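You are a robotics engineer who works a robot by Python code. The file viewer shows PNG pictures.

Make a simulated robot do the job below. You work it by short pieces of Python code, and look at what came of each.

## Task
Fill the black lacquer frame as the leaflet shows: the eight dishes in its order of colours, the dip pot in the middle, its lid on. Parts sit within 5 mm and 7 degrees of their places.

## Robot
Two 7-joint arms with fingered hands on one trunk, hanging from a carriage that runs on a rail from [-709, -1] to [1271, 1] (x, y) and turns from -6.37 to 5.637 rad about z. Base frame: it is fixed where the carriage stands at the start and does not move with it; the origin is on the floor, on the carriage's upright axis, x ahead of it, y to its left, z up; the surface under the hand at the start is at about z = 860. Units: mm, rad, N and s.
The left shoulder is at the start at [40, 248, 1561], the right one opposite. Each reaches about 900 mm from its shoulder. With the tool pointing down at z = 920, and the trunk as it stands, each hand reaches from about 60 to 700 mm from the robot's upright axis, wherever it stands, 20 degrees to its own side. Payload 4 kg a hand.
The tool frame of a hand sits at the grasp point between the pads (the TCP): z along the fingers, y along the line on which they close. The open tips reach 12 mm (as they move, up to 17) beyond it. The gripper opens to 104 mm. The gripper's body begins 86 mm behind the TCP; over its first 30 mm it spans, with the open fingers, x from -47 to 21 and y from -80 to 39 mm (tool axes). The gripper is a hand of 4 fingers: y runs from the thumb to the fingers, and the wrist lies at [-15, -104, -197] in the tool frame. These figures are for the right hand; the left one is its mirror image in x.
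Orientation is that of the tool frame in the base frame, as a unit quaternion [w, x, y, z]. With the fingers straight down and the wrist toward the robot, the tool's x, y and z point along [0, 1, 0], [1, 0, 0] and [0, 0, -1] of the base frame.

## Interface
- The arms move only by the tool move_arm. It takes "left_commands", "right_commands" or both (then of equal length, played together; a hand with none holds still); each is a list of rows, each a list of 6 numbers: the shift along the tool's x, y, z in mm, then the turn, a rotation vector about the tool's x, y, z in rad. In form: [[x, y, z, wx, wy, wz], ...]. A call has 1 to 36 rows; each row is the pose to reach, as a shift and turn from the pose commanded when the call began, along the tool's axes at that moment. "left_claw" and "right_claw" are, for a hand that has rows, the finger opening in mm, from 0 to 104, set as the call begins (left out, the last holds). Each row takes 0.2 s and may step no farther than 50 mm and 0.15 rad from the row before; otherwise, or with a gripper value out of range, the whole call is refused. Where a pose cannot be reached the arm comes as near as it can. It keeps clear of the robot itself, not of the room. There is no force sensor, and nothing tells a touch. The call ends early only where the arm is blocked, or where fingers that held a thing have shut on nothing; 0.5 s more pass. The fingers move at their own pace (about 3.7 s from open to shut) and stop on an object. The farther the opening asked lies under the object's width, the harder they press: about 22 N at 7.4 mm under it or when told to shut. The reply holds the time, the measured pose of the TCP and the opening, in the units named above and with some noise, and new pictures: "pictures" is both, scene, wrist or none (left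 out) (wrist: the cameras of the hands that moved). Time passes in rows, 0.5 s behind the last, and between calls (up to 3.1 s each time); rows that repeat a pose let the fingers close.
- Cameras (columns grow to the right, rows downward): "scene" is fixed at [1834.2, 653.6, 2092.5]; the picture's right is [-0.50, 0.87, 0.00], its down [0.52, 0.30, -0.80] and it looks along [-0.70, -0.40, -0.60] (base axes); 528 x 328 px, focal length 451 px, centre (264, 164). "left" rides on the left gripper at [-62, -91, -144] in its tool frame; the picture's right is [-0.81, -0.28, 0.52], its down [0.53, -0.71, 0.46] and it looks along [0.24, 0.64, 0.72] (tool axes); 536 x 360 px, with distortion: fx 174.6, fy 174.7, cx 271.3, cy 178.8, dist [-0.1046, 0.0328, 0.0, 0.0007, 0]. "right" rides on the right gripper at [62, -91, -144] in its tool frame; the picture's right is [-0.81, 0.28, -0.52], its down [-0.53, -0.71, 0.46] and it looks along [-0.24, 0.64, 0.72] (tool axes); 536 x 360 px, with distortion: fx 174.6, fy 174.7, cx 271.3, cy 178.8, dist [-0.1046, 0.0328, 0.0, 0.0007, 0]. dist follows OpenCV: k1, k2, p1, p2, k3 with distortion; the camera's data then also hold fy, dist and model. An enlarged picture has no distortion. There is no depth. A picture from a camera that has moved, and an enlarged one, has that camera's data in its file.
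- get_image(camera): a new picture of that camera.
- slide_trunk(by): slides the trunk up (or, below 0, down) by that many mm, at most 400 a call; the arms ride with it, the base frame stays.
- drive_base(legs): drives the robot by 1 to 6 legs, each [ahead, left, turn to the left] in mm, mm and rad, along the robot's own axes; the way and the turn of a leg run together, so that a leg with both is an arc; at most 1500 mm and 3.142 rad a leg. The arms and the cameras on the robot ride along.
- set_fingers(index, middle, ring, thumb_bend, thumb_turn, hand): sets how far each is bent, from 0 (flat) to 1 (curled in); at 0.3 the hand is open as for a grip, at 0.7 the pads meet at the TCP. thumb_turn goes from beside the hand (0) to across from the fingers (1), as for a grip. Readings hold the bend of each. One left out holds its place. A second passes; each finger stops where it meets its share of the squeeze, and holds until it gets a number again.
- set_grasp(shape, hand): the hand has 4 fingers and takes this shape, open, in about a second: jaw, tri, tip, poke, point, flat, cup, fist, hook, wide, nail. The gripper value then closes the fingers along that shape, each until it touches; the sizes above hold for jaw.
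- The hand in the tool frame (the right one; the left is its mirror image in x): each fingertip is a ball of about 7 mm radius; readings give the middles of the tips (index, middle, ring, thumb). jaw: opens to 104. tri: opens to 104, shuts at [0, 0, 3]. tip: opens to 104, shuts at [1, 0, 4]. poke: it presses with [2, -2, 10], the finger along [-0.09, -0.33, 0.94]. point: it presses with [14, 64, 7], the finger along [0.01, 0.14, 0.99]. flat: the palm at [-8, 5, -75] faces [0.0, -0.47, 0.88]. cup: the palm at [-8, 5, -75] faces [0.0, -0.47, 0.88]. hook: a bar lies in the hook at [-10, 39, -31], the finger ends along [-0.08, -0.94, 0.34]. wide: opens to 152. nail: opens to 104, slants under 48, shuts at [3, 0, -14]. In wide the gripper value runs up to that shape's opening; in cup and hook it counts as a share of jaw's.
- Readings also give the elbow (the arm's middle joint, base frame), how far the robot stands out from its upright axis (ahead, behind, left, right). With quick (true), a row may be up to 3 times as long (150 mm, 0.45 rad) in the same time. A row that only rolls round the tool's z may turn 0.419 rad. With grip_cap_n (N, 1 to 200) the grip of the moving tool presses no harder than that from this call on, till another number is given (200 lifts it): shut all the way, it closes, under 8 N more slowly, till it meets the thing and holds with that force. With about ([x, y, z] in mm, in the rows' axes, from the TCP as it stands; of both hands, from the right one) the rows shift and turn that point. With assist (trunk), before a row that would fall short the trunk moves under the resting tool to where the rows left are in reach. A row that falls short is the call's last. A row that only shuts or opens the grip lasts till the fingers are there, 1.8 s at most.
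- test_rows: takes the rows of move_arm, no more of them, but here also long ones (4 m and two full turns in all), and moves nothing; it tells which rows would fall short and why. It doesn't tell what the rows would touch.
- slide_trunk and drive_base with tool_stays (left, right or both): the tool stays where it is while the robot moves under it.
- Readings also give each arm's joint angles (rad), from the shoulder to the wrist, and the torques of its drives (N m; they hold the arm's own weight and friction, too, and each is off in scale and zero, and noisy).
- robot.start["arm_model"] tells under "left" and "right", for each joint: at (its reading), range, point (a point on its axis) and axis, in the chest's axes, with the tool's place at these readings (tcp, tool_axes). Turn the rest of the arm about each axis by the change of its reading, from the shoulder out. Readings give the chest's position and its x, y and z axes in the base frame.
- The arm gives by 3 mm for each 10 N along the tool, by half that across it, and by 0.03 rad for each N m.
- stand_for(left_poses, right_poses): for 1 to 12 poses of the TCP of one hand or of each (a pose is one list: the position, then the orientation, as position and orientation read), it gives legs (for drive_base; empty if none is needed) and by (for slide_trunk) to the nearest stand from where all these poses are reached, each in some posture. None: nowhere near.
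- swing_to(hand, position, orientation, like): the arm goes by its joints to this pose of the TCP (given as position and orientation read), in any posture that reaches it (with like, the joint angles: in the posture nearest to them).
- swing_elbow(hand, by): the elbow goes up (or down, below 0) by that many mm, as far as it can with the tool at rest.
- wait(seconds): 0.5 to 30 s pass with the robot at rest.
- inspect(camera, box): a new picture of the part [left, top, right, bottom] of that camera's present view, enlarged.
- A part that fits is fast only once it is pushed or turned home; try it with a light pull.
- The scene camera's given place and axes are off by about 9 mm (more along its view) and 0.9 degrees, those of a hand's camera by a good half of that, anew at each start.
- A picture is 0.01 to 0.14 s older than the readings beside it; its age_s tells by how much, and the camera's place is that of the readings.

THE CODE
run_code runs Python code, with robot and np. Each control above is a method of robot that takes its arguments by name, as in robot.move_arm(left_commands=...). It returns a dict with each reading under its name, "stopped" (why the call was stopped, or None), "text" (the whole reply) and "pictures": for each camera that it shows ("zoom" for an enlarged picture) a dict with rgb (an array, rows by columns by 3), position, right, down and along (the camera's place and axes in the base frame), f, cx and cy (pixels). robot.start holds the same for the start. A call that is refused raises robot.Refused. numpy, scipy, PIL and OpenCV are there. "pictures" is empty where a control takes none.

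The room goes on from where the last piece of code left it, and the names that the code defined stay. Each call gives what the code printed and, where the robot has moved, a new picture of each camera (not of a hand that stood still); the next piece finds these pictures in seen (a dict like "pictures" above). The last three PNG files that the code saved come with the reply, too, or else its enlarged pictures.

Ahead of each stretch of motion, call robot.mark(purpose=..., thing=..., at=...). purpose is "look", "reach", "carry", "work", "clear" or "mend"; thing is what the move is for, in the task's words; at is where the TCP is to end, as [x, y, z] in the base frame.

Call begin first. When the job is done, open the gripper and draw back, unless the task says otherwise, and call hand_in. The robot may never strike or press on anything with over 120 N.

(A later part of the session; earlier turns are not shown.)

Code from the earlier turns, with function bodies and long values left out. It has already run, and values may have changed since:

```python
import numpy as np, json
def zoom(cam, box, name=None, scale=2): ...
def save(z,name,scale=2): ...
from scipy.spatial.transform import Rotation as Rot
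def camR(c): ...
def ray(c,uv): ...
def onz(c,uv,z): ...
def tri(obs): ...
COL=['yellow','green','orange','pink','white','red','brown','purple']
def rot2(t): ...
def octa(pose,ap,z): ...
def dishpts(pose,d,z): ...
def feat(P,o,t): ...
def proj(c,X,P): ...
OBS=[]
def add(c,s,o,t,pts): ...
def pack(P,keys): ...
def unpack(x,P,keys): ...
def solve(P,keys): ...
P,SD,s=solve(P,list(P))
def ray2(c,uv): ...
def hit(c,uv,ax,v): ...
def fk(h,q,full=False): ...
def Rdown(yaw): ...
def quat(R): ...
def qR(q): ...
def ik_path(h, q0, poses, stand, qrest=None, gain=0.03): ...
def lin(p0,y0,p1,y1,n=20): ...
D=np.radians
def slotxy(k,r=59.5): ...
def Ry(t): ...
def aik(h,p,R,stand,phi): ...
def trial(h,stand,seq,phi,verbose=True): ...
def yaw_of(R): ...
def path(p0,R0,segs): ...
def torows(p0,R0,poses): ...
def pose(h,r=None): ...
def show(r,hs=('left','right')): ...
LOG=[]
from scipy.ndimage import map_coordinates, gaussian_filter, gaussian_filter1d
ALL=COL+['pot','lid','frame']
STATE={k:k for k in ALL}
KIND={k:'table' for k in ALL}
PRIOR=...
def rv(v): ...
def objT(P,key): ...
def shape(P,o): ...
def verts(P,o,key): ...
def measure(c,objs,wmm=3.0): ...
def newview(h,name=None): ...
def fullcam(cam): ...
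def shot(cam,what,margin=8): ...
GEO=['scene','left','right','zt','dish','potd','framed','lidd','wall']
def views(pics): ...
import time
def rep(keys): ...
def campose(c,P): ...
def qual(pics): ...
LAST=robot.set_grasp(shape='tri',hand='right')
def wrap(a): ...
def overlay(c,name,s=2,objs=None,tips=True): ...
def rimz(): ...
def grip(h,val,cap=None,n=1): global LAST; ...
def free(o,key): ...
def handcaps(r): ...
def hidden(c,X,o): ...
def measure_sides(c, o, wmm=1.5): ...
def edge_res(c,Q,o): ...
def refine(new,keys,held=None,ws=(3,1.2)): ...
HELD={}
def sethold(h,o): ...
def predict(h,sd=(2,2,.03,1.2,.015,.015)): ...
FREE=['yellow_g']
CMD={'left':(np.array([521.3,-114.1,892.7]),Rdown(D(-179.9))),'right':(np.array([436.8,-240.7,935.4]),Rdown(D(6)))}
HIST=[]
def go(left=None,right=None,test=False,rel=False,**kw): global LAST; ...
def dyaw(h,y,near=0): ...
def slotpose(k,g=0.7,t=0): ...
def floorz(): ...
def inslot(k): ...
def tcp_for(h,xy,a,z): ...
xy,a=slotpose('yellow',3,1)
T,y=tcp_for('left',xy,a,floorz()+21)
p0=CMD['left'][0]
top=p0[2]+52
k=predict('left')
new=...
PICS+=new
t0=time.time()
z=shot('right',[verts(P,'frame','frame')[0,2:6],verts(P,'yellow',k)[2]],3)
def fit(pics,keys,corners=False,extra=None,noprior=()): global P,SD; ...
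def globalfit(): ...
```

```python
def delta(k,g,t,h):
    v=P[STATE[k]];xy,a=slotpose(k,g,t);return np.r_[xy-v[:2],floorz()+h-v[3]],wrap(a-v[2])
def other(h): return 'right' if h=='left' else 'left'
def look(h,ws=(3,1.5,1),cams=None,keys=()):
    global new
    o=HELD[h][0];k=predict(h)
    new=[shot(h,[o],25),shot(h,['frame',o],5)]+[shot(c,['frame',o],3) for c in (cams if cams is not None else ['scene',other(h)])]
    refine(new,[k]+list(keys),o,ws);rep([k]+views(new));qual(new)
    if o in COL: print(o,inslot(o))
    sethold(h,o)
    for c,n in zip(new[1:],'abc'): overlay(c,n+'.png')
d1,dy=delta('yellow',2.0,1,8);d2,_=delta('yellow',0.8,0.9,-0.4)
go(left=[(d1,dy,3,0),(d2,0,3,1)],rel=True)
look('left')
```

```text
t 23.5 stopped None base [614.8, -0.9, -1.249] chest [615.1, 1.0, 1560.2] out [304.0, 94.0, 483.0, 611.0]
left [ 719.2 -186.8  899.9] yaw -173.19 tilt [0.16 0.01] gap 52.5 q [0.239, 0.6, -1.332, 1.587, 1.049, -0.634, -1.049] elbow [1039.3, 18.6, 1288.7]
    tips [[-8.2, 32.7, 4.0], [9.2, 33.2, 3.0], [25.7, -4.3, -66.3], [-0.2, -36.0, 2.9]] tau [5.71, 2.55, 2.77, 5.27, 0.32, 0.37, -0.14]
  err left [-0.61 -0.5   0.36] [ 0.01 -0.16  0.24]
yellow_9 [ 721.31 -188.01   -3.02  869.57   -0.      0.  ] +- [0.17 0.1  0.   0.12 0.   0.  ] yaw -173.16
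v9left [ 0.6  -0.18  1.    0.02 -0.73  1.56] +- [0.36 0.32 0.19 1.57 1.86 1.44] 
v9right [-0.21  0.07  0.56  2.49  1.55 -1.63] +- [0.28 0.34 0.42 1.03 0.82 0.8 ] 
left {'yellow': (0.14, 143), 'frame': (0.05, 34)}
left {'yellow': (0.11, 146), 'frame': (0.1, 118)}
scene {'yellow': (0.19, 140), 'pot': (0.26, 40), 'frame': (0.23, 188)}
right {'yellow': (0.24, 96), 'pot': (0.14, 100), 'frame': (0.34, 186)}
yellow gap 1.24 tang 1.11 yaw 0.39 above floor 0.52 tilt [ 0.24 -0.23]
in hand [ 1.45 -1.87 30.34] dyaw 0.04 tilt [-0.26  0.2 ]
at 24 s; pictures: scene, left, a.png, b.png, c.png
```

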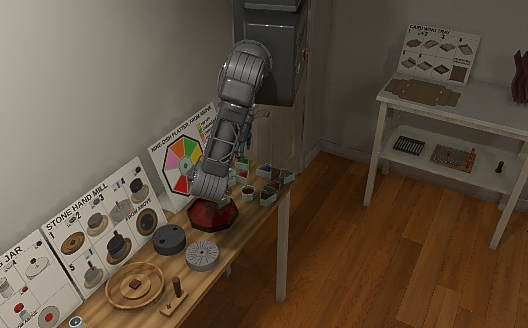

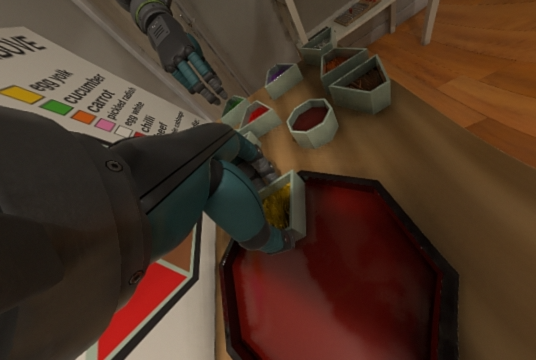

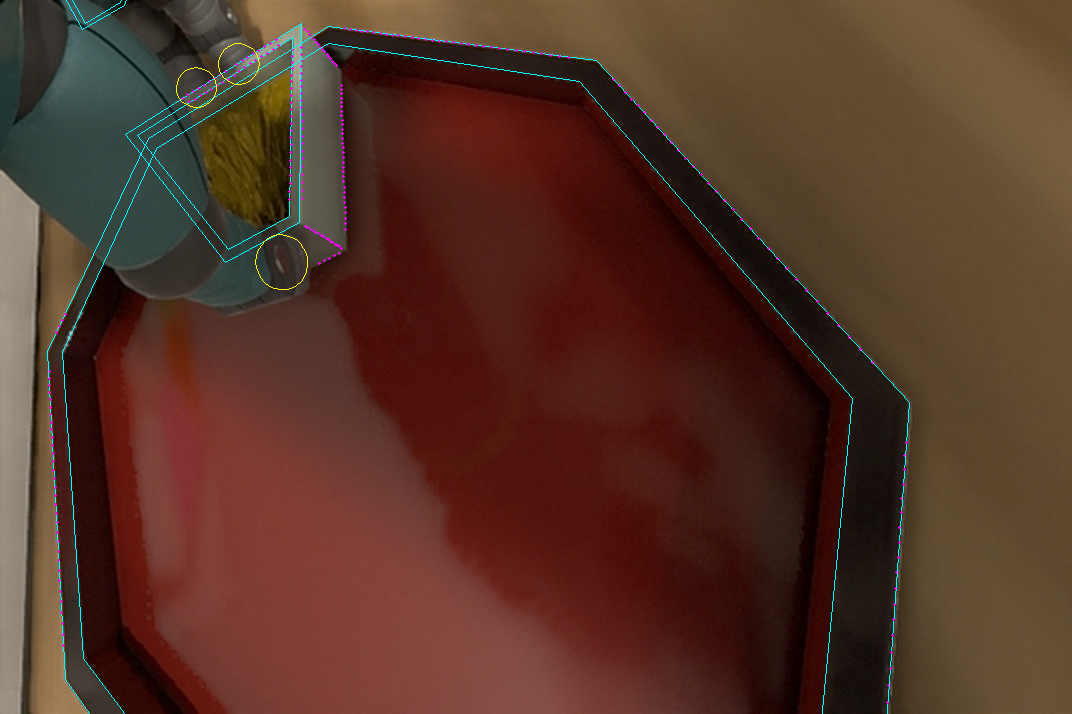

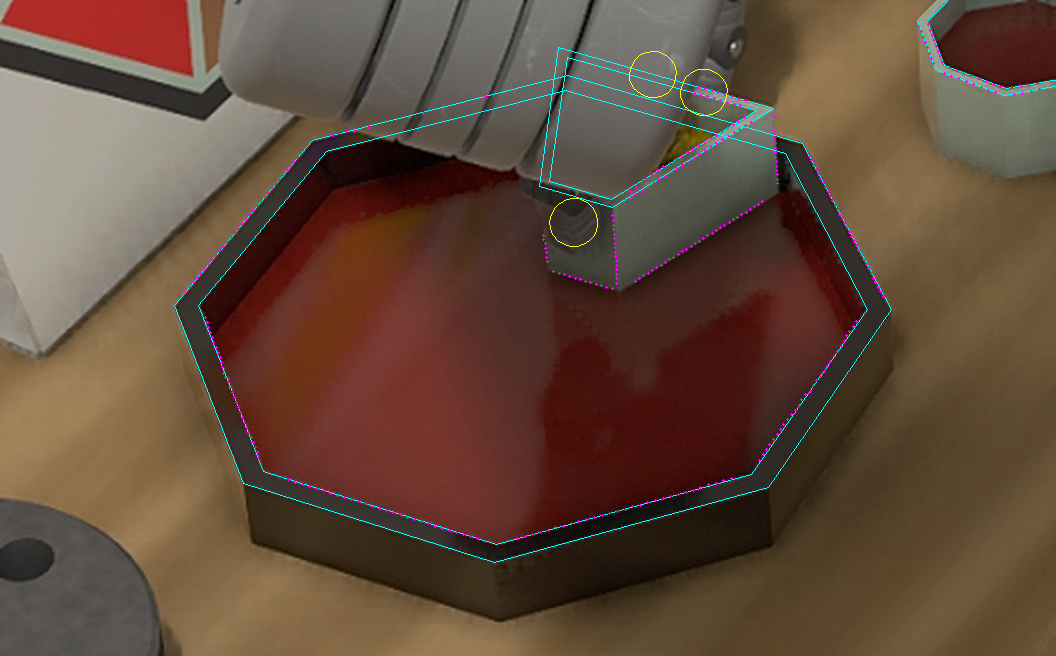

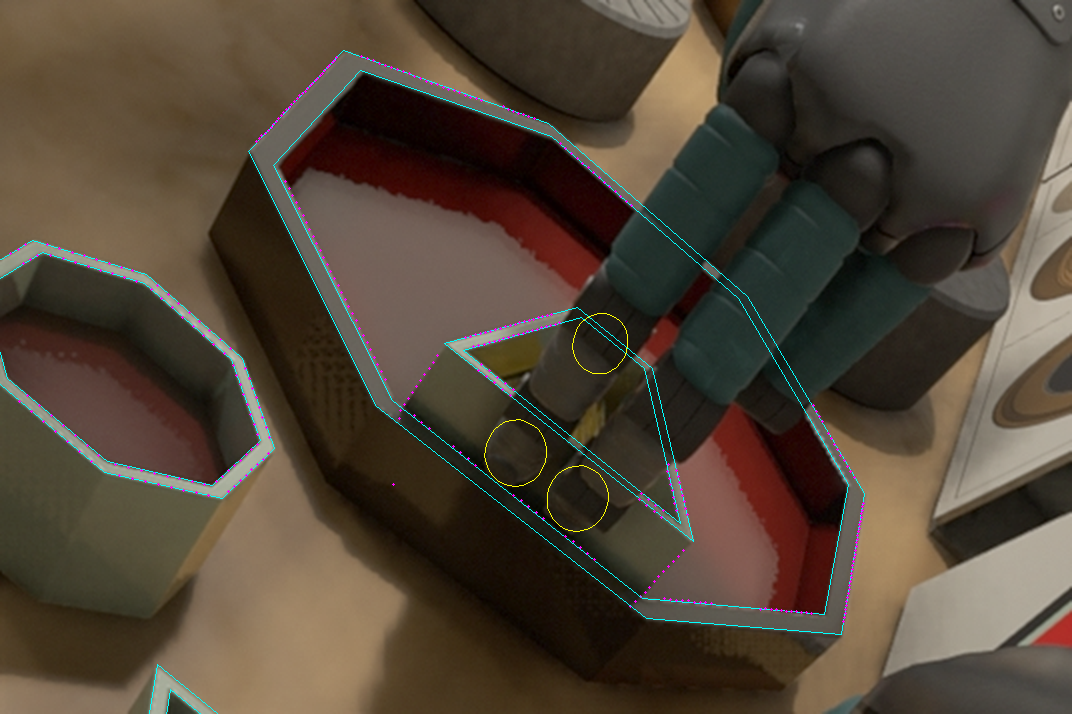

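```python
def placed(h):
    o=HELD.pop(h)[0];key=o+'_p';P[key]=P[STATE[o]][:3].copy();KIND[key]='frame';STATE[o]=key;return key
def fl(v): return [float(x) for x in v]
PARKL=(860,40,980)
robot.mark(purpose='clear',thing='egg yolk dish (yellow)',at=fl(PARKL))
grip('left',67);placed('left')
p0=CMD['left'][0]
go(left=[(p0+[0,0,45],0,4,0),(PARKL,dyaw('left',D(-112)),11,1)])
tgt=[*P['green'][:2],rimz()-2.7]
robot.mark(purpose='reach',thing='cucumber dish (green)',at=fl(tgt))
go(right=[(tgt,dyaw('right',P['green'][2]),5,0)])
def take(h,o,cap=10):
    global new
    grip(h,0,cap,2);key=o+'_g';z=P['zt'][0];pr=np.r_[P[STATE[o]],z,0,0];free(o,key);PRIOR[key]=(pr,np.array([3,3,.05,.3,.007,.007]))
    new=[shot(h,[o],30)];refine(new,[key],o,(3,1.5,1));qual(new);print('shift',P[key]-pr);sethold(h,o);overlay(new[0],'c.png')
assert np.abs(pose('right')[0]-tgt).max()<2.5
take('right','green')
def survey(cams=('scene','left','right'),names='ab'):
    global sv
    sv=[shot(c,['frame',np.r_[P[STATE['frame']][:2],floorz()+60]],6) for c in cams];ks=[v for v in STATE.values() if v and KIND[v]=='frame']
    refine(sv,ks,None,(2.5,1.2))
    for o in COL:
        if KIND[STATE[o]]=='frame': print(o,inslot(o))
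    qual(sv)
    for c,n in zip(sv,names): overlay(c,n+'.png')
survey()
```

```text
t 24.6 stopped None base [614.8, -0.9, -1.249] chest [615.1, 1.0, 1560.2] out [304.0, 94.0, 483.0, 611.0]
left [ 720.5 -186.1  899. ] yaw -173.19 tilt [0.16 0.01] gap 68.7 q [0.237, 0.6, -1.332, 1.583, 1.051, -0.632, -1.052] elbow [1037.4, 21.2, 1287.3]
    tips [[-9.1, 41.1, 3.2], [8.8, 41.4, 4.0], [25.3, -6.8, -57.1], [0.4, -41.9, 2.5]] tau [5.98, 1.24, 2.93, 6.25, 0.34, 0.27, -0.02]
t 28.5 stopped None base [614.8, -0.9, -1.249] chest [615.0, 1.0, 1560.5] out [270.0, 191.0, 599.0, 612.0]
left [861.8  40.3 979.5] yaw -112.01 tilt [ 0.16 -0.38] gap 67.9 q [-1.157, 1.009, -0.414, 2.075, -1.204, -0.269, 1.447] elbow [1066.5, 274.1, 1460.1]
    tips [[-8.9, 40.0, 4.0], [8.8, 41.4, 4.0], [25.0, -6.6, -55.1], [-0.1, -41.1, 3.2]] tau [-4.95, 3.24, -0.39, 4.47, -0.29, 0.28, -0.04]
  err left [ 1.8  0.3 -0.5] [ 0.29  0.29 -0.01]
t 30.0 stopped None base [614.8, -0.9, -1.249] chest [615.1, 1.0, 1560.5] out [269.0, 191.0, 599.0, 593.0]
right [ 436.8 -242.9  892.5] yaw 5.84 tilt [-0.07 -0.25] gap 70.4 q [-0.031, 1.059, -1.199, 1.676, 1.665, -0.211, -1.464] elbow [138.4, -207.2, 1377.5]
    tips [[8.8, 42.2, 4.1], [-9.1, 42.7, 4.6], [-24.9, -7.1, -54.5], [-0.1, -41.6, 3.2]] tau [2.85, 13.59, 1.41, 4.87, 0.1, 0.13, 0.01]
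  err right [ 0.68 -1.47  0.13] [-0.24 -0.09 -0.21]
t 31.7 stopped None base [614.8, -0.9, -1.249] chest [615.1, 1.0, 1560.5] out [270.0, 191.0, 599.0, 593.0]
right [ 436.7 -242.8  892.5] yaw 5.84 tilt [-0.07 -0.25] gap 52.2 q [-0.03, 1.059, -1.199, 1.676, 1.665, -0.209, -1.464] elbow [138.4, -207.2, 1377.5]
    tips [[9.1, 33.7, 4.4], [-8.5, 33.1, 4.0], [-24.7, -6.7, -61.6], [0.2, -36.0, 3.2]] tau [2.73, 12.96, 1.7, 4.86, 0.23, -0.05, -0.01]
right {'green': (0.16, 165), 'red': (0.06, 60), 'purple': (0.93, 42), 'lid': (0.26, 8)}
shift [-1.48  0.24 -0.01 -0.01 -0.    0.  ]
in hand [ 1.94 -1.93 30.65] dyaw -0.28 tilt [-0.11  0.06]
yellow gap 1.28 tang 1.09 yaw 0.25
scene {'yellow': (0.29, 154), 'pot': (0.22, 50), 'frame': (0.17, 183)}
left {'yellow': (0.17, 153), 'frame': (0.28, 101)}
right {'yellow': (0.87, 154), 'pink': (0.42, 48), 'red': (0.39, 44), 'pot': (0.14, 128), 'frame': (0.7, 229)}
at 32 s; pictures: scene, right, left, c.png, a.png, b.png
```

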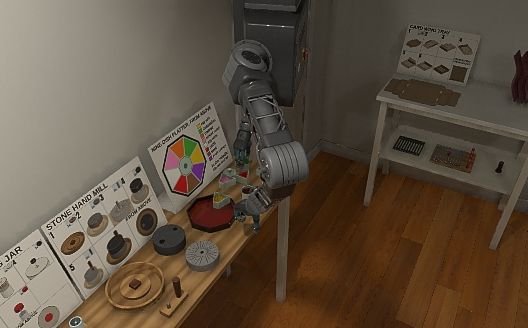

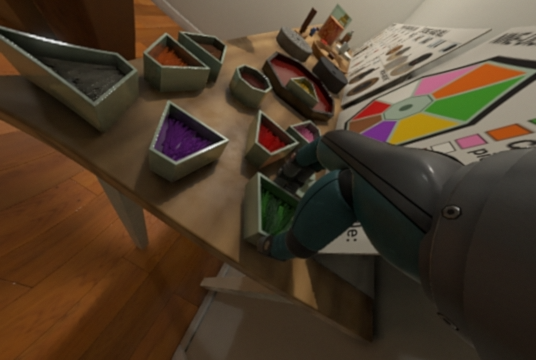

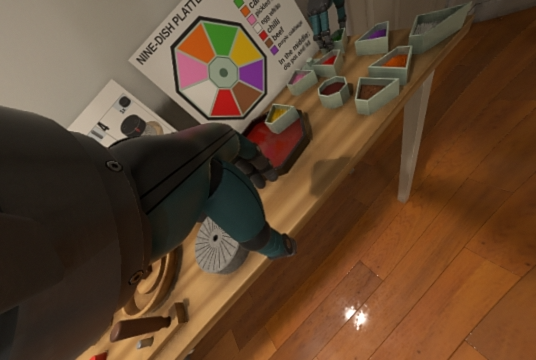

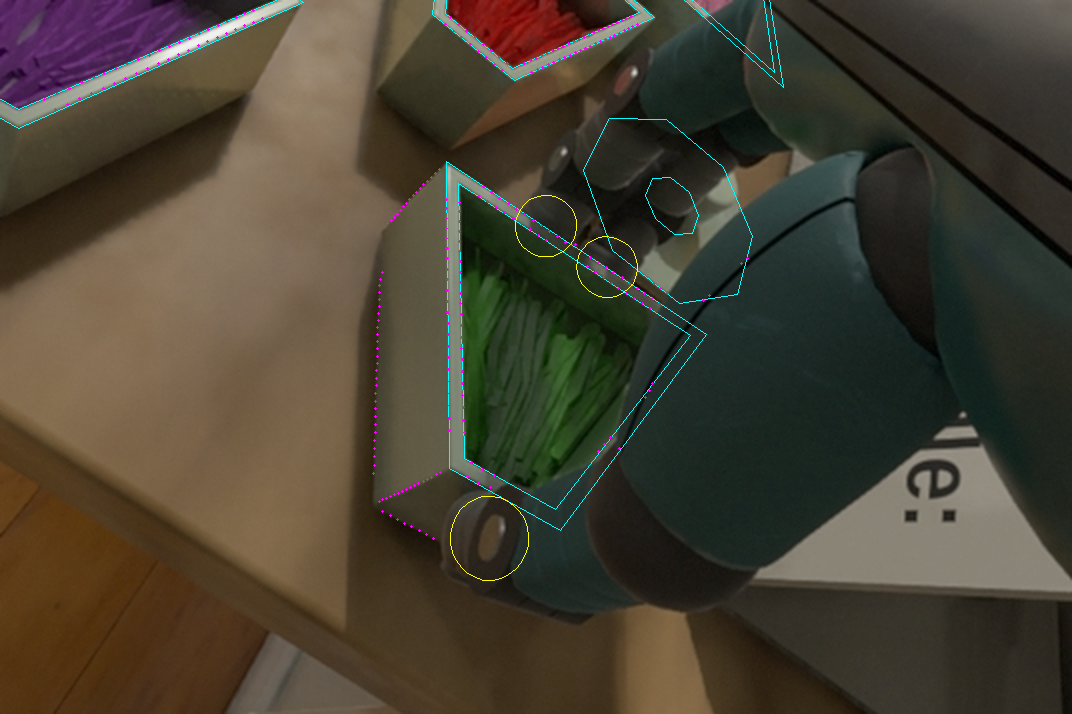

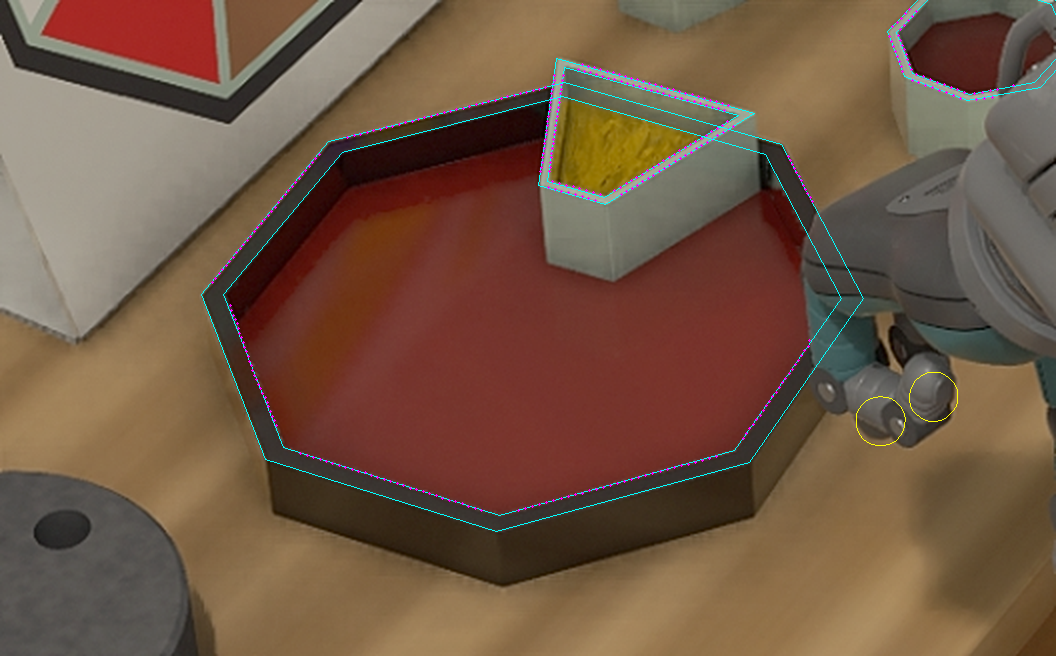

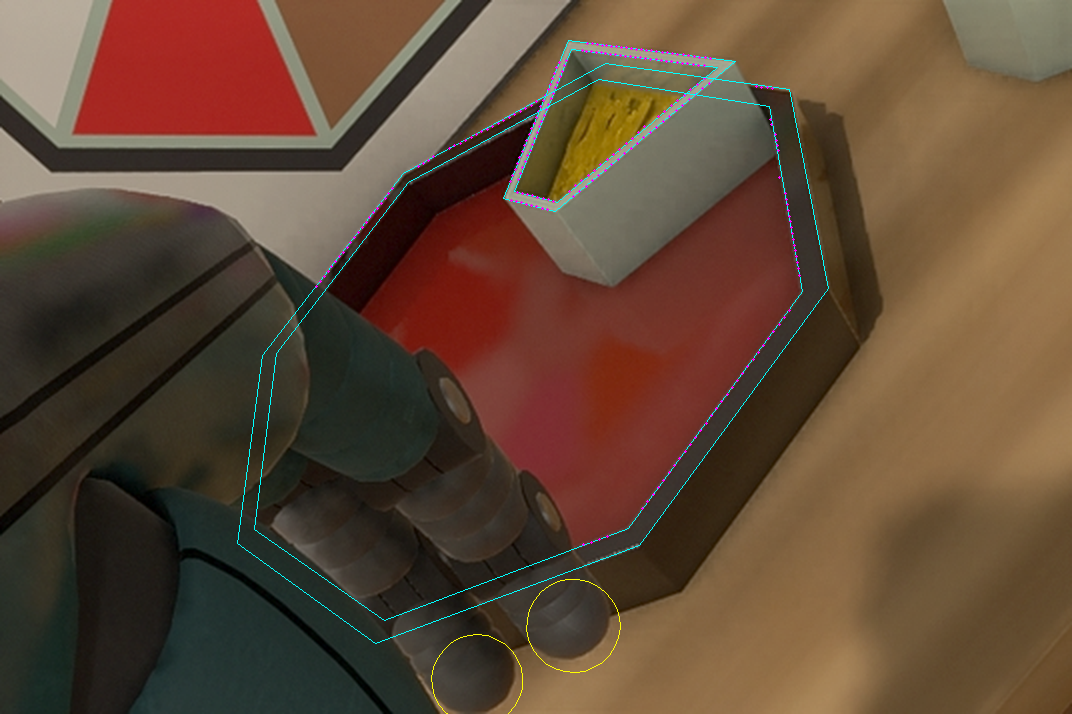

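```python
PICS+=sv;globalfit();rep(['zt','dish','framed','frame','left','right']);qual(sv);print(inslot('yellow'))
refine(new,['green_g'],'green',(1.5,1));sethold('right','green')
NAME={'yellow':'egg yolk dish (yellow)','green':'cucumber dish (green)','orange':'carrot dish (orange)','pink':'pickled radish dish (pink)','white':'egg white dish (white)','red':'chilli dish (red)','brown':'beef dish (brown)','purple':'purple cabbage dish (purple)','pot':'dip pot','lid':'lid'}
def carry(h,g,t,hh,near=0,test=False,**kw):
    o=HELD[h][0];xy,a=slotpose(o,g,t);T,y=tcp_for(h,xy,a,floorz()+hh);p0=CMD[h][0];top=p0[2]+58;dy=dyaw(h,y,near)
    n=int(max(10,np.ceil(abs(dy)/0.142)+3));print('turn',np.degrees(dy),n,T)
    if not test: robot.mark(purpose='carry',thing=NAME[o],at=fl(T-[0,0,hh]))
    return go(**{h:[((p0[0],p0[1],top),0,5,0),((T[0],T[1],top),dy,n,1.5),(T,0,5,1.5)]},test=test,**kw)
carry('right',6,6.5,21)
look('right',(4,1.5,1))
```

```text
zt [861.68] +- [1.96] 
dish [24.2  72.29 58.15 33.29] +- [0.08 0.14 0.11 0.12] 
framed [96.68 90.22 23.05  7.85] +- [0.17 0.17 0.14 0.1 ] 
frame [ 780.54 -180.08    0.11] +- [0.74 0.71 0.  ] yaw 6.45
left [-3.92  3.51  0.3  -1.98 -6.94 -9.59] +- [1.13 1.04 1.46 1.41 1.38 1.64] 
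right [-3.97 -1.69 -0.06 -4.85 -4.58 -2.76] +- [1.13 1.06 1.46 1.36 1.29 1.62] 
scene {'yellow': (0.14, 154), 'pot': (0.2, 50), 'frame': (0.11, 183)}
left {'yellow': (0.11, 153), 'frame': (0.09, 101)}
right {'yellow': (0.17, 154), 'pink': (0.3, 48), 'red': (0.14, 44), 'pot': (0.15, 128), 'frame': (0.37, 229)}
gap 1.48 tang 0.83 yaw 0.28
in hand [ 1.96 -2.23 30.67] dyaw -0.25 tilt [-0.12  0.06]
turn -134.349436179445 20 [ 748.34 -227.8   921.21]
t 38.5 stopped None base [614.8, -0.9, -1.249] chest [615.1, 1.0, 1560.4] out [305.0, 191.0, 599.0, 311.0]
right [ 748.9 -227.6  920.6] yaw -127.92 tilt [-0.07 -0.22] gap 51.8 q [0.141, -0.117, -1.316, 1.133, 2.768, 1.719, -0.838] elbow [470.2, -144.7, 1245.3]
    tips [[9.1, 33.7, 4.4], [-8.6, 33.4, 4.2], [-24.9, -3.6, -65.6], [0.2, -36.0, 3.2]] tau [4.68, -12.12, 0.34, 7.16, -0.57, 0.53, -0.02]
  err right [ 0.56  0.2  -0.61] [0.08 0.22 0.38]
green_14 [ 748.51 -226.93   -2.22  889.86   -0.      0.  ] +- [0.16 0.14 0.   0.17 0.   0.  ] yaw -127.45
v14right [-1.17  0.61  0.07  0.3   1.2   0.44] +- [0.26 0.35 0.2  1.47 1.41 1.25] 
v14left [ 0.11  0.3   0.08 -1.23 -0.85  0.24] +- [0.6  0.41 0.64 1.27 1.61 1.43] 
right {'yellow': (0.19, 30), 'green': (0.22, 162), 'pot': (0.27, 8), 'frame': (0.06, 32)}
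right {'yellow': (0.27, 30), 'green': (0.16, 157), 'pot': (0.37, 38), 'frame': (0.12, 121)}
scene {'yellow': (0.16, 131), 'green': (0.24, 172), 'pot': (0.25, 77), 'frame': (0.17, 153)}
left {'yellow': (0.31, 135), 'green': (0.35, 107), 'frame': (0.24, 80)}
green gap 4.55 tang 4.15 yaw 1.11 above floor 20.32 tilt [ 0.16 -0.23]
in hand [-0.6  -0.33 30.74] dyaw 0.47 tilt [-0.28  0.02]
at 39 s; pictures: scene, right, a.png, b.png, c.png
```

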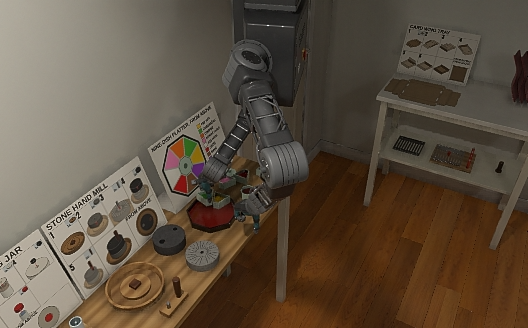

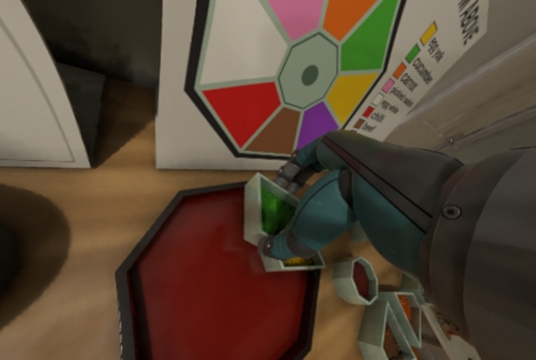

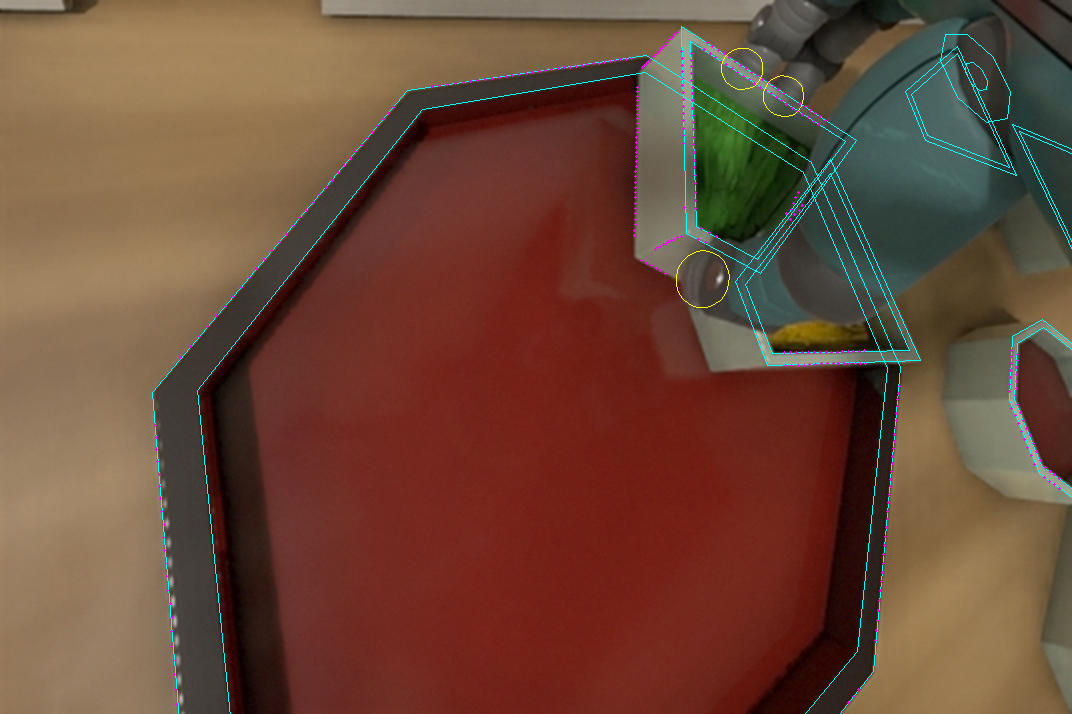

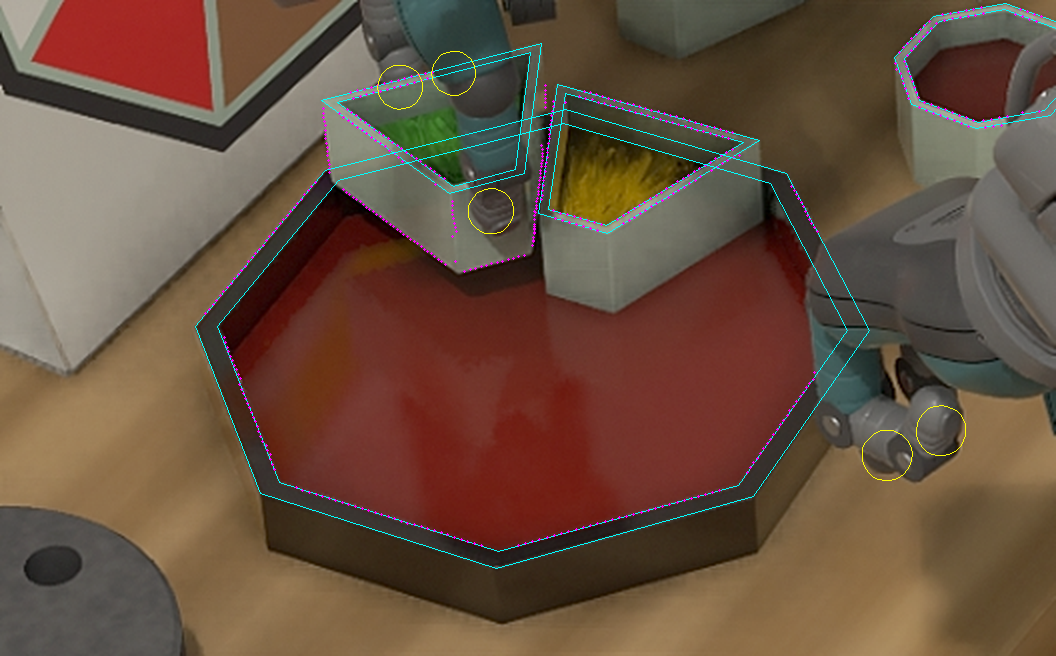

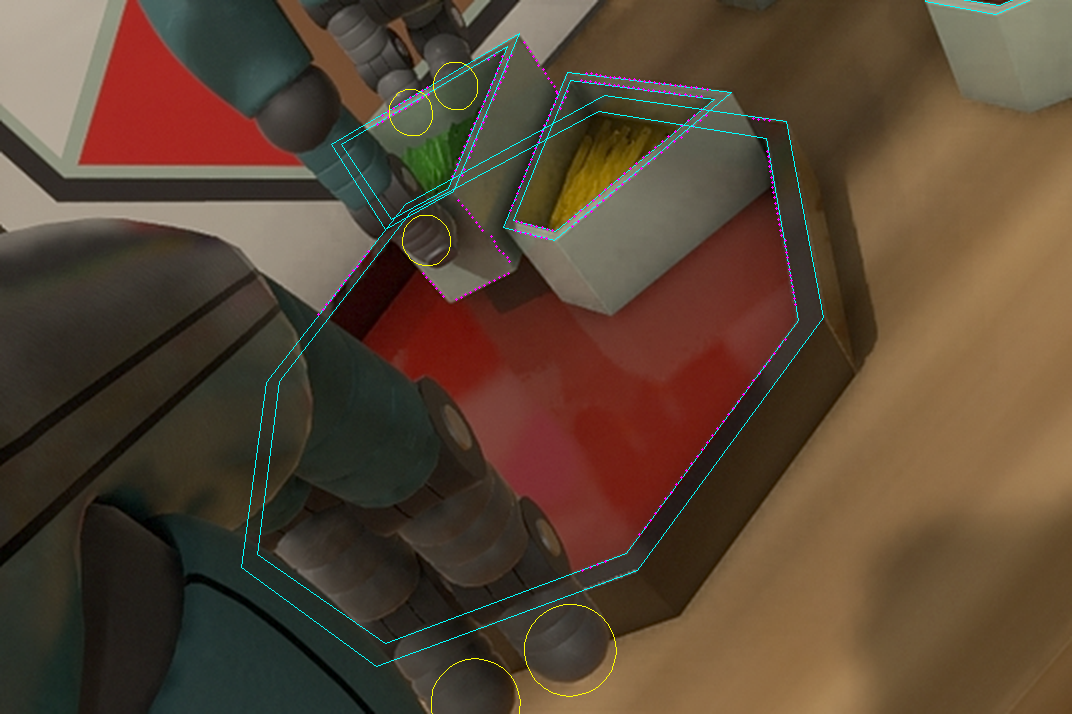

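```python
PICS+=new;globalfit();rep(['zt','dish','framed','frame','left','right']+views(new));print(inslot('yellow'));print(inslot('green'));sethold('right','green')
def gaps():
    out=[]
    for i,o in enumerate(COL):
        n=COL[(i+1)%8]
        if KIND[STATE[o]]!='table' and KIND[STATE[n]]!='table':
            A=verts(P,o,STATE[o])[2];B=verts(P,n,STATE[n])[2];e=A[3,:2]-A[0,:2];e/=np.linalg.norm(e);nn=np.array([-e[1],e[0]])
            g=[(B[j,:2]-A[0,:2])@nn for j in (1,2)]
            if abs(g[0])<30: out.append('%s|%s %.1f %.1f'%(o,n,*g))
    print('gaps',out)
d1,dy=delta('green',4,2.7,13);d2,_=delta('green',1.3,0.7,1.5)
go(right=[(d1,dy,3,0),(d2,0,4,1.5)],rel=True)
look('right');gaps()
```

```text
zt [861.49] +- [1.93] 
dish [24.22 72.34 58.21 33.25] +- [0.08 0.12 0.09 0.1 ] 
framed [96.76 90.27 23.    7.87] +- [0.14 0.13 0.13 0.09] 
frame [ 780.97 -180.37    0.11] +- [0.49 0.48 0.  ] yaw 6.46
left [-4.01  3.84  0.23 -2.08 -7.3  -9.72] +- [1.09 0.98 1.43 1.24 1.24 1.42] 
right [-3.62 -1.52  0.15 -4.65 -4.65 -3.05] +- [1.07 0.98 1.42 1.19 1.17 1.39] 
v14right [-0.41  0.19  0.09  0.25  0.5   0.7 ] +- [0.67 0.68 0.38 1.74 1.65 1.51] 
v14left [ 0.1   0.13  0.07 -1.07 -0.73  0.21] +- [0.66 0.56 0.67 1.5  1.77 1.66] 
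gap 1.34 tang 0.83 yaw 0.27
gap 4.48 tang 4.14 yaw 1.13 above floor 20.30 tilt [ 0.19 -0.22]
in hand [-0.08 -0.27 30.94] dyaw 0.52 tilt [-0.29 -0.01]
t 39.9 stopped None base [614.8, -0.9, -1.249] chest [615.1, 1.0, 1560.4] out [303.0, 191.0, 599.0, 312.0]
right [ 744.8 -227.9  900.7] yaw -129.26 tilt [-0.18 -0.18] gap 51.8 q [0.134, -0.141, -1.299, 1.045, 2.761, 1.665, -0.805] elbow [483.5, -138.9, 1247.6]
    tips [[9.1, 33.7, 4.4], [-8.6, 33.4, 4.2], [-24.9, -3.6, -65.6], [0.2, -36.0, 3.2]] tau [4.93, -12.42, 0.04, 6.8, -0.53, 0.59, 0.02]
  err right [ 1.14  0.24 -1.71] [-0.03  0.25  0.18]
green_15 [ 744.85 -228.03   -2.25  870.46    0.      0.01] +- [0.16 0.15 0.   0.16 0.   0.  ] yaw -129.15
v15right [ 0.21  0.9  -0.12  1.11 -0.26 -0.88] +- [0.31 0.33 0.21 1.49 1.8  1.41] 
v15left [ 0.09  0.13  0.09 -0.96 -0.06  1.02] +- [0.6  0.4  0.63 1.22 1.59 1.44] 
right {'yellow': (0.16, 12), 'green': (0.23, 169), 'frame': (0.1, 32)}
right {'yellow': (0.29, 12), 'green': (0.18, 169), 'frame': (0.07, 110)}
scene {'yellow': (0.14, 127), 'green': (0.13, 140), 'pot': (0.21, 39), 'frame': (0.2, 152)}
left {'yellow': (0.21, 150), 'green': (0.19, 97), 'frame': (0.19, 82)}
green gap 1.38 tang 1.44 yaw -0.61 above floor 1.10 tilt [-0.32 -0.16]
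in hand [ 0.22 -0.03 30.24] dyaw 0.11 tilt [0.07 0.34]
gaps ['yellow|green 2.0 1.2']
at 40 s; pictures: scene, right, a.png, b.png, c.png
```

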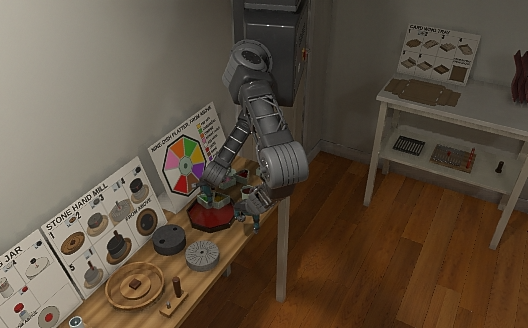

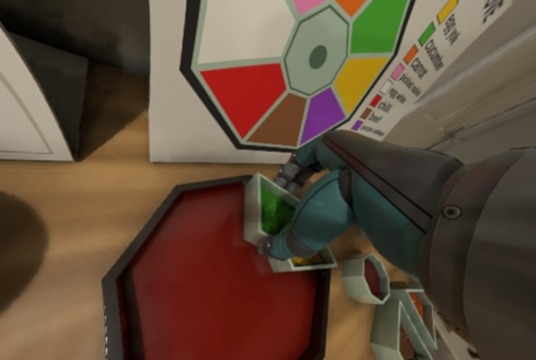

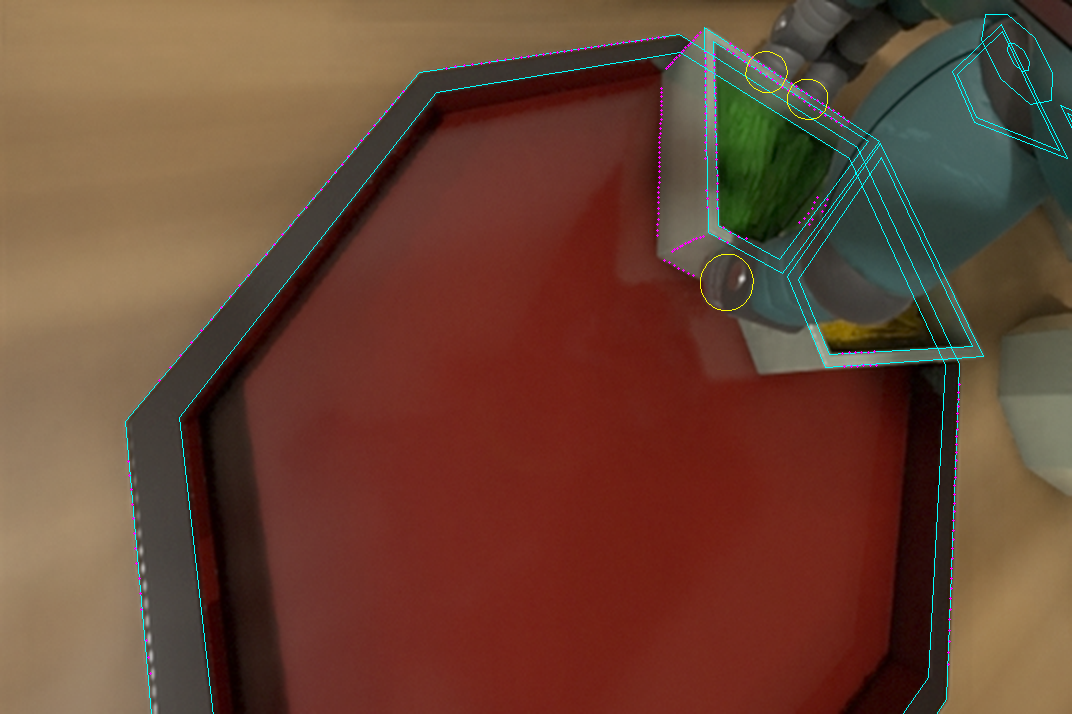

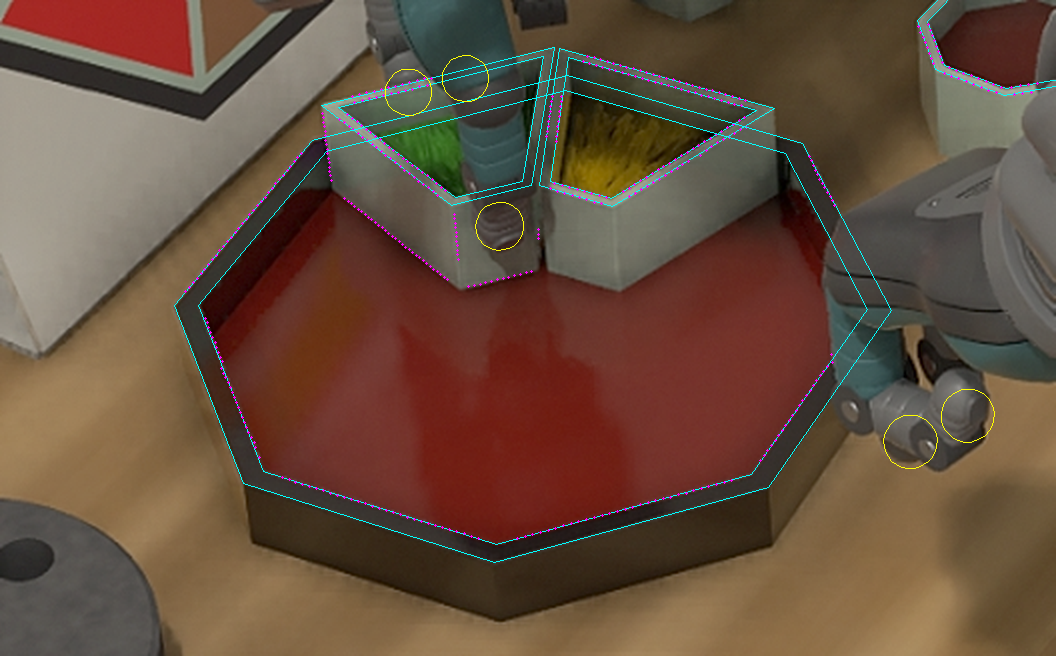

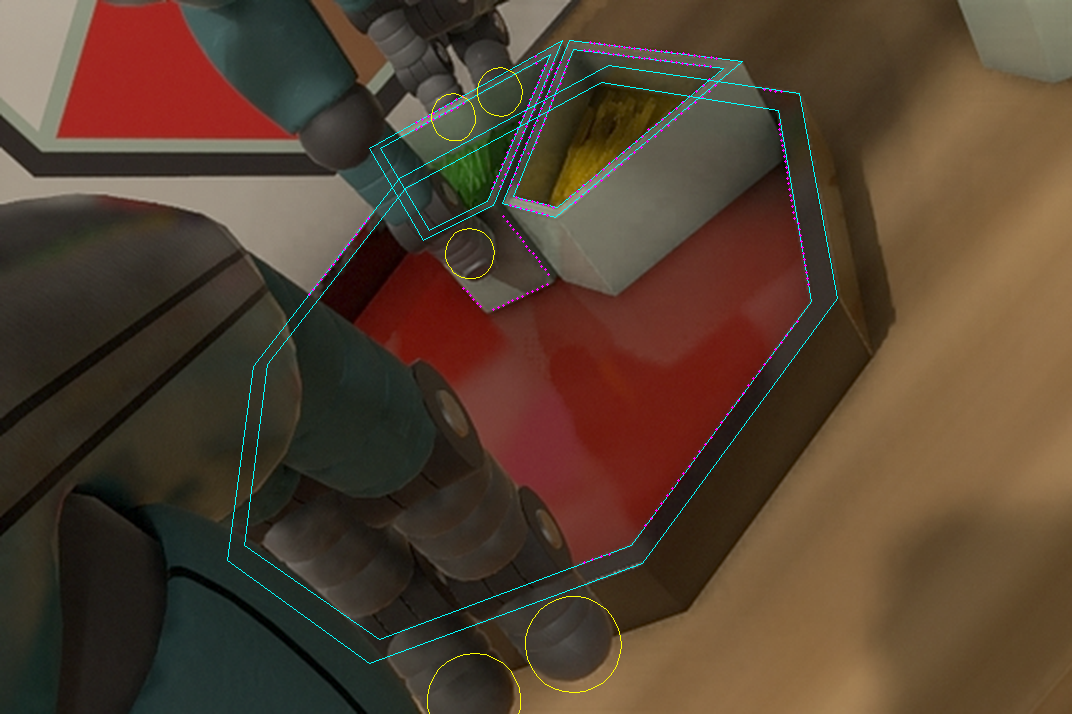

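```python
d,dy=delta('green',0.6,0.3,0)
go(right=[(d,dy*0.7,2,0)],rel=True)
look('right');gaps()
```

```text
t 40.6 stopped None base [614.8, -0.9, -1.249] chest [615.1, 1.1, 1560.4] out [303.0, 191.0, 599.0, 312.0]
right [ 742.  -227.9  900.6] yaw -128.79 tilt [-0.22 -0.29] gap 51.8 q [0.133, -0.131, -1.3, 1.058, 2.759, 1.663, -0.81] elbow [476.7, -142.0, 1247.4]
    tips [[9.1, 33.7, 4.4], [-8.6, 33.4, 4.2], [-24.9, -3.6, -65.6], [0.2, -36.0, 3.2]] tau [4.56, -10.92, -0.05, 6.69, -0.62, 0.69, -0.03]
  err right [-0.28  0.14 -0.71] [0.01 0.36 0.22]
green_16 [ 743.28 -227.9    -2.24  870.18   -0.     -0.  ] +- [0.17 0.16 0.   0.17 0.   0.  ] yaw -128.52
v16right [0.4  0.19 0.19 1.88 1.35 0.84] +- [0.32 0.34 0.21 1.54 1.82 1.44] 
v16left [ 0.09  0.17  0.1  -0.95  0.11  1.36] +- [0.6  0.4  0.63 1.22 1.59 1.44] 
right {'green': (0.16, 165), 'frame': (0.08, 31)}
right {'yellow': (0.28, 18), 'green': (0.19, 171), 'frame': (0.14, 108)}
scene {'yellow': (0.13, 122), 'green': (0.14, 151), 'pot': (0.25, 39), 'frame': (0.18, 152)}
left {'yellow': (0.22, 148), 'green': (0.14, 84), 'frame': (0.17, 81)}
green gap 0.51 tang 0.13 yaw 0.01 above floor 0.82 tilt [0.12 0.07]
in hand [ 1.15 -0.92 30.42] dyaw 0.27 tilt [-0.02 -0.14]
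gaps ['yellow|green 0.9 0.7']
at 41 s; pictures: scene, a.png, b.png, c.png
```

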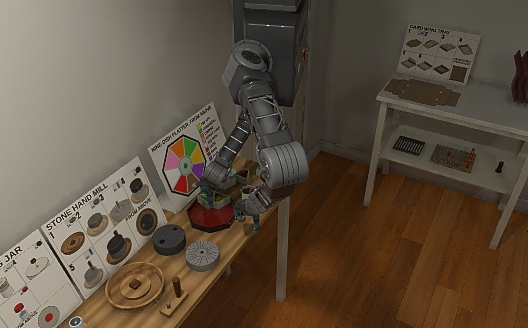

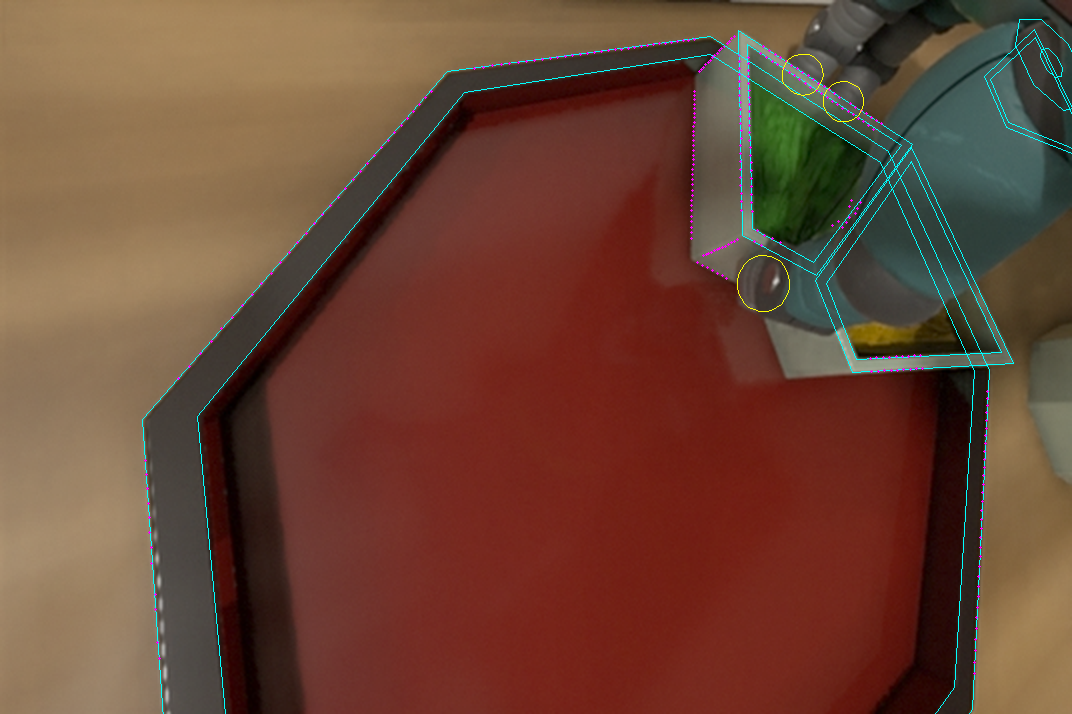

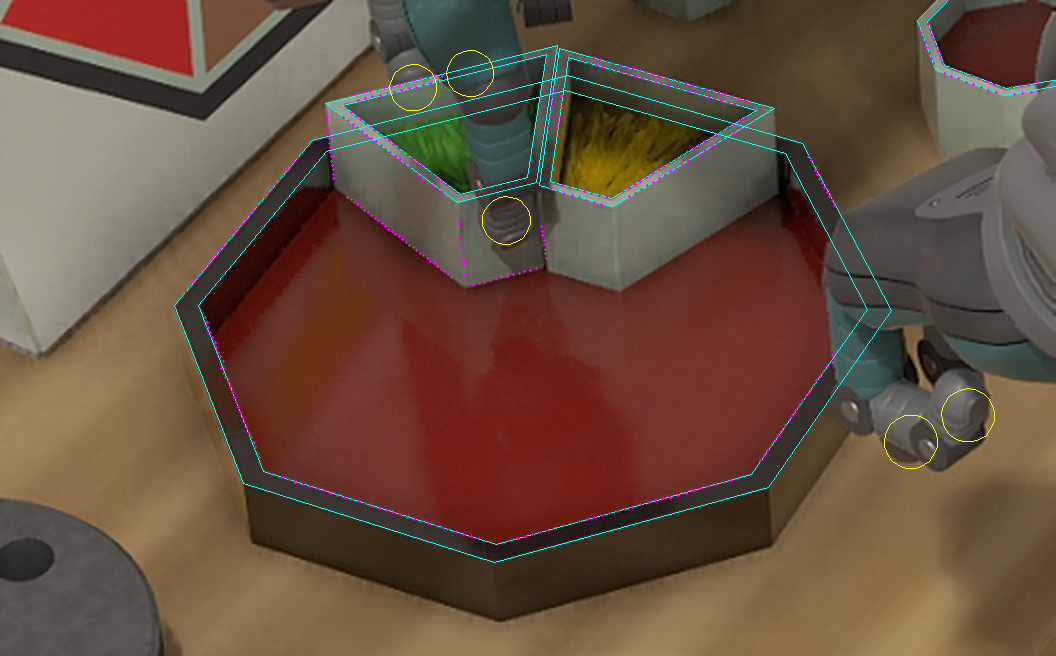

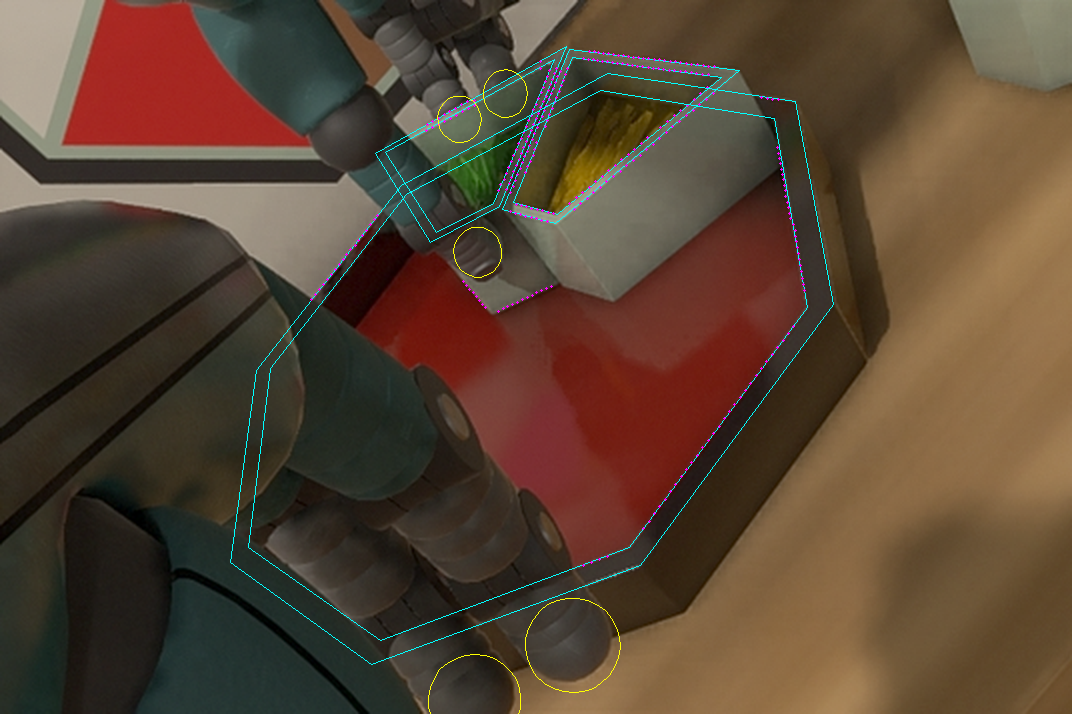

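```python
def approach(h,o,near=0,zup=32,lift=45):
    p0=CMD[h][0];dy=dyaw(h,P[STATE[o]][2],near);n=int(max(10,np.ceil(abs(dy)/0.142)+3));T=np.r_[P[STATE[o]][:2],rimz()-2.7+zup]
    return [(p0+[0,0,lift],0,4,0),(T,dy,n,1)] if lift else [(T,dy,n,0)]
robot.mark(purpose='clear',thing=NAME['green'],at=fl(CMD['right'][0]+[0,0,45]))
grip('right',66);placed('right')
robot.mark(purpose='reach',thing=NAME['orange'],at=fl([*P['orange'][:2],rimz()-2.7]))
go(right=approach('right','orange'))
survey(('scene','left'))
new=[shot('right',['orange','white','brown'],10),shot('right',['orange',pose('right')[0]+[50,0,30]],15),shot('left',['purple','red','pink','pot','orange'],4)]
old=P['purple'].copy()
refine(new,['purple']);qual(new);print(old,P['purple']);rep(views(new))
overlay(new[0],'b.png');overlay(new[1],'c.png')
```

```text
t 41.9 stopped None base [614.8, -0.9, -1.249] chest [615.1, 1.0, 1560.4] out [304.0, 191.0, 599.0, 312.0]
right [ 741.8 -227.7  899.1] yaw -128.79 tilt [-0.22 -0.29] gap 67.5 q [0.133, -0.134, -1.3, 1.052, 2.759, 1.662, -0.81] elbow [476.7, -142.0, 1247.4]
    tips [[8.2, 40.5, 3.4], [-8.9, 41.1, 3.5], [-25.1, -6.5, -56.7], [0.2, -40.8, 2.8]] tau [5.11, -12.19, 0.03, 6.42, -0.51, 0.47, 0.0]
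t 46.7 stopped None base [614.8, -0.9, -1.249] chest [615.1, 1.1, 1560.1] out [269.0, 191.0, 599.0, 551.0]
right [522.2 -38.2 924.8] yaw 0.16 tilt [ 0.32 -0.16] gap 67.5 q [0.234, 0.848, -1.991, 1.899, 2.356, 0.609, -2.011] elbow [192.0, -229.3, 1328.2]
    tips [[8.2, 40.5, 3.4], [-8.9, 41.1, 3.5], [-25.1, -6.5, -56.7], [0.2, -40.8, 2.8]] tau [0.56, 6.36, -0.94, 7.05, -0.19, -0.33, 0.0]
  err right [-0.2  -0.43  0.76] [-0.16  0.32  0.19]
yellow gap 1.38 tang 0.67 yaw 0.31
green gap 0.65 tang -0.07 yaw -0.00
scene {'yellow': (0.08, 154), 'green': (0.11, 154), 'pot': (0.21, 50), 'frame': (0.17, 151)}
left {'yellow': (0.18, 154), 'green': (0.18, 154), 'frame': (0.09, 80)}
right {'orange': (0.1, 143), 'white': (0.35, 125), 'red': (0.19, 84), 'brown': (0.22, 80), 'purple': (0.08, 132), 'pot': (0.29, 24), 'lid': (0.12, 46)}
right {'orange': (0.21, 143), 'brown': (0.09, 80), 'pot': (0.12, 23)}
left {'yellow': (0.08, 50), 'orange': (0.13, 116), 'pink': (0.1, 154), 'white': (0.16, 19), 'red': (0.11, 152), 'brown': (0.14, 154), 'purple': (0.14, 17), 'pot': (0.14, 128), 'lid': (0.1, 25), 'frame': (0.03, 4)}
[ 437.48 -126.98    0.12] [ 437.39 -127.18    0.12]
v18right [-0.28  0.28  0.52 -1.09  0.65  1.11] +- [0.25 0.17 0.29 0.97 1.35 0.65] 
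v18left [ 0.33  0.14  0.14 -0.84 -0.54  0.62] +- [0.33 0.29 0.39 0.59 0.8  0.73]
at 47 s; pictures: scene, right, a.png, b.png, c.png
```

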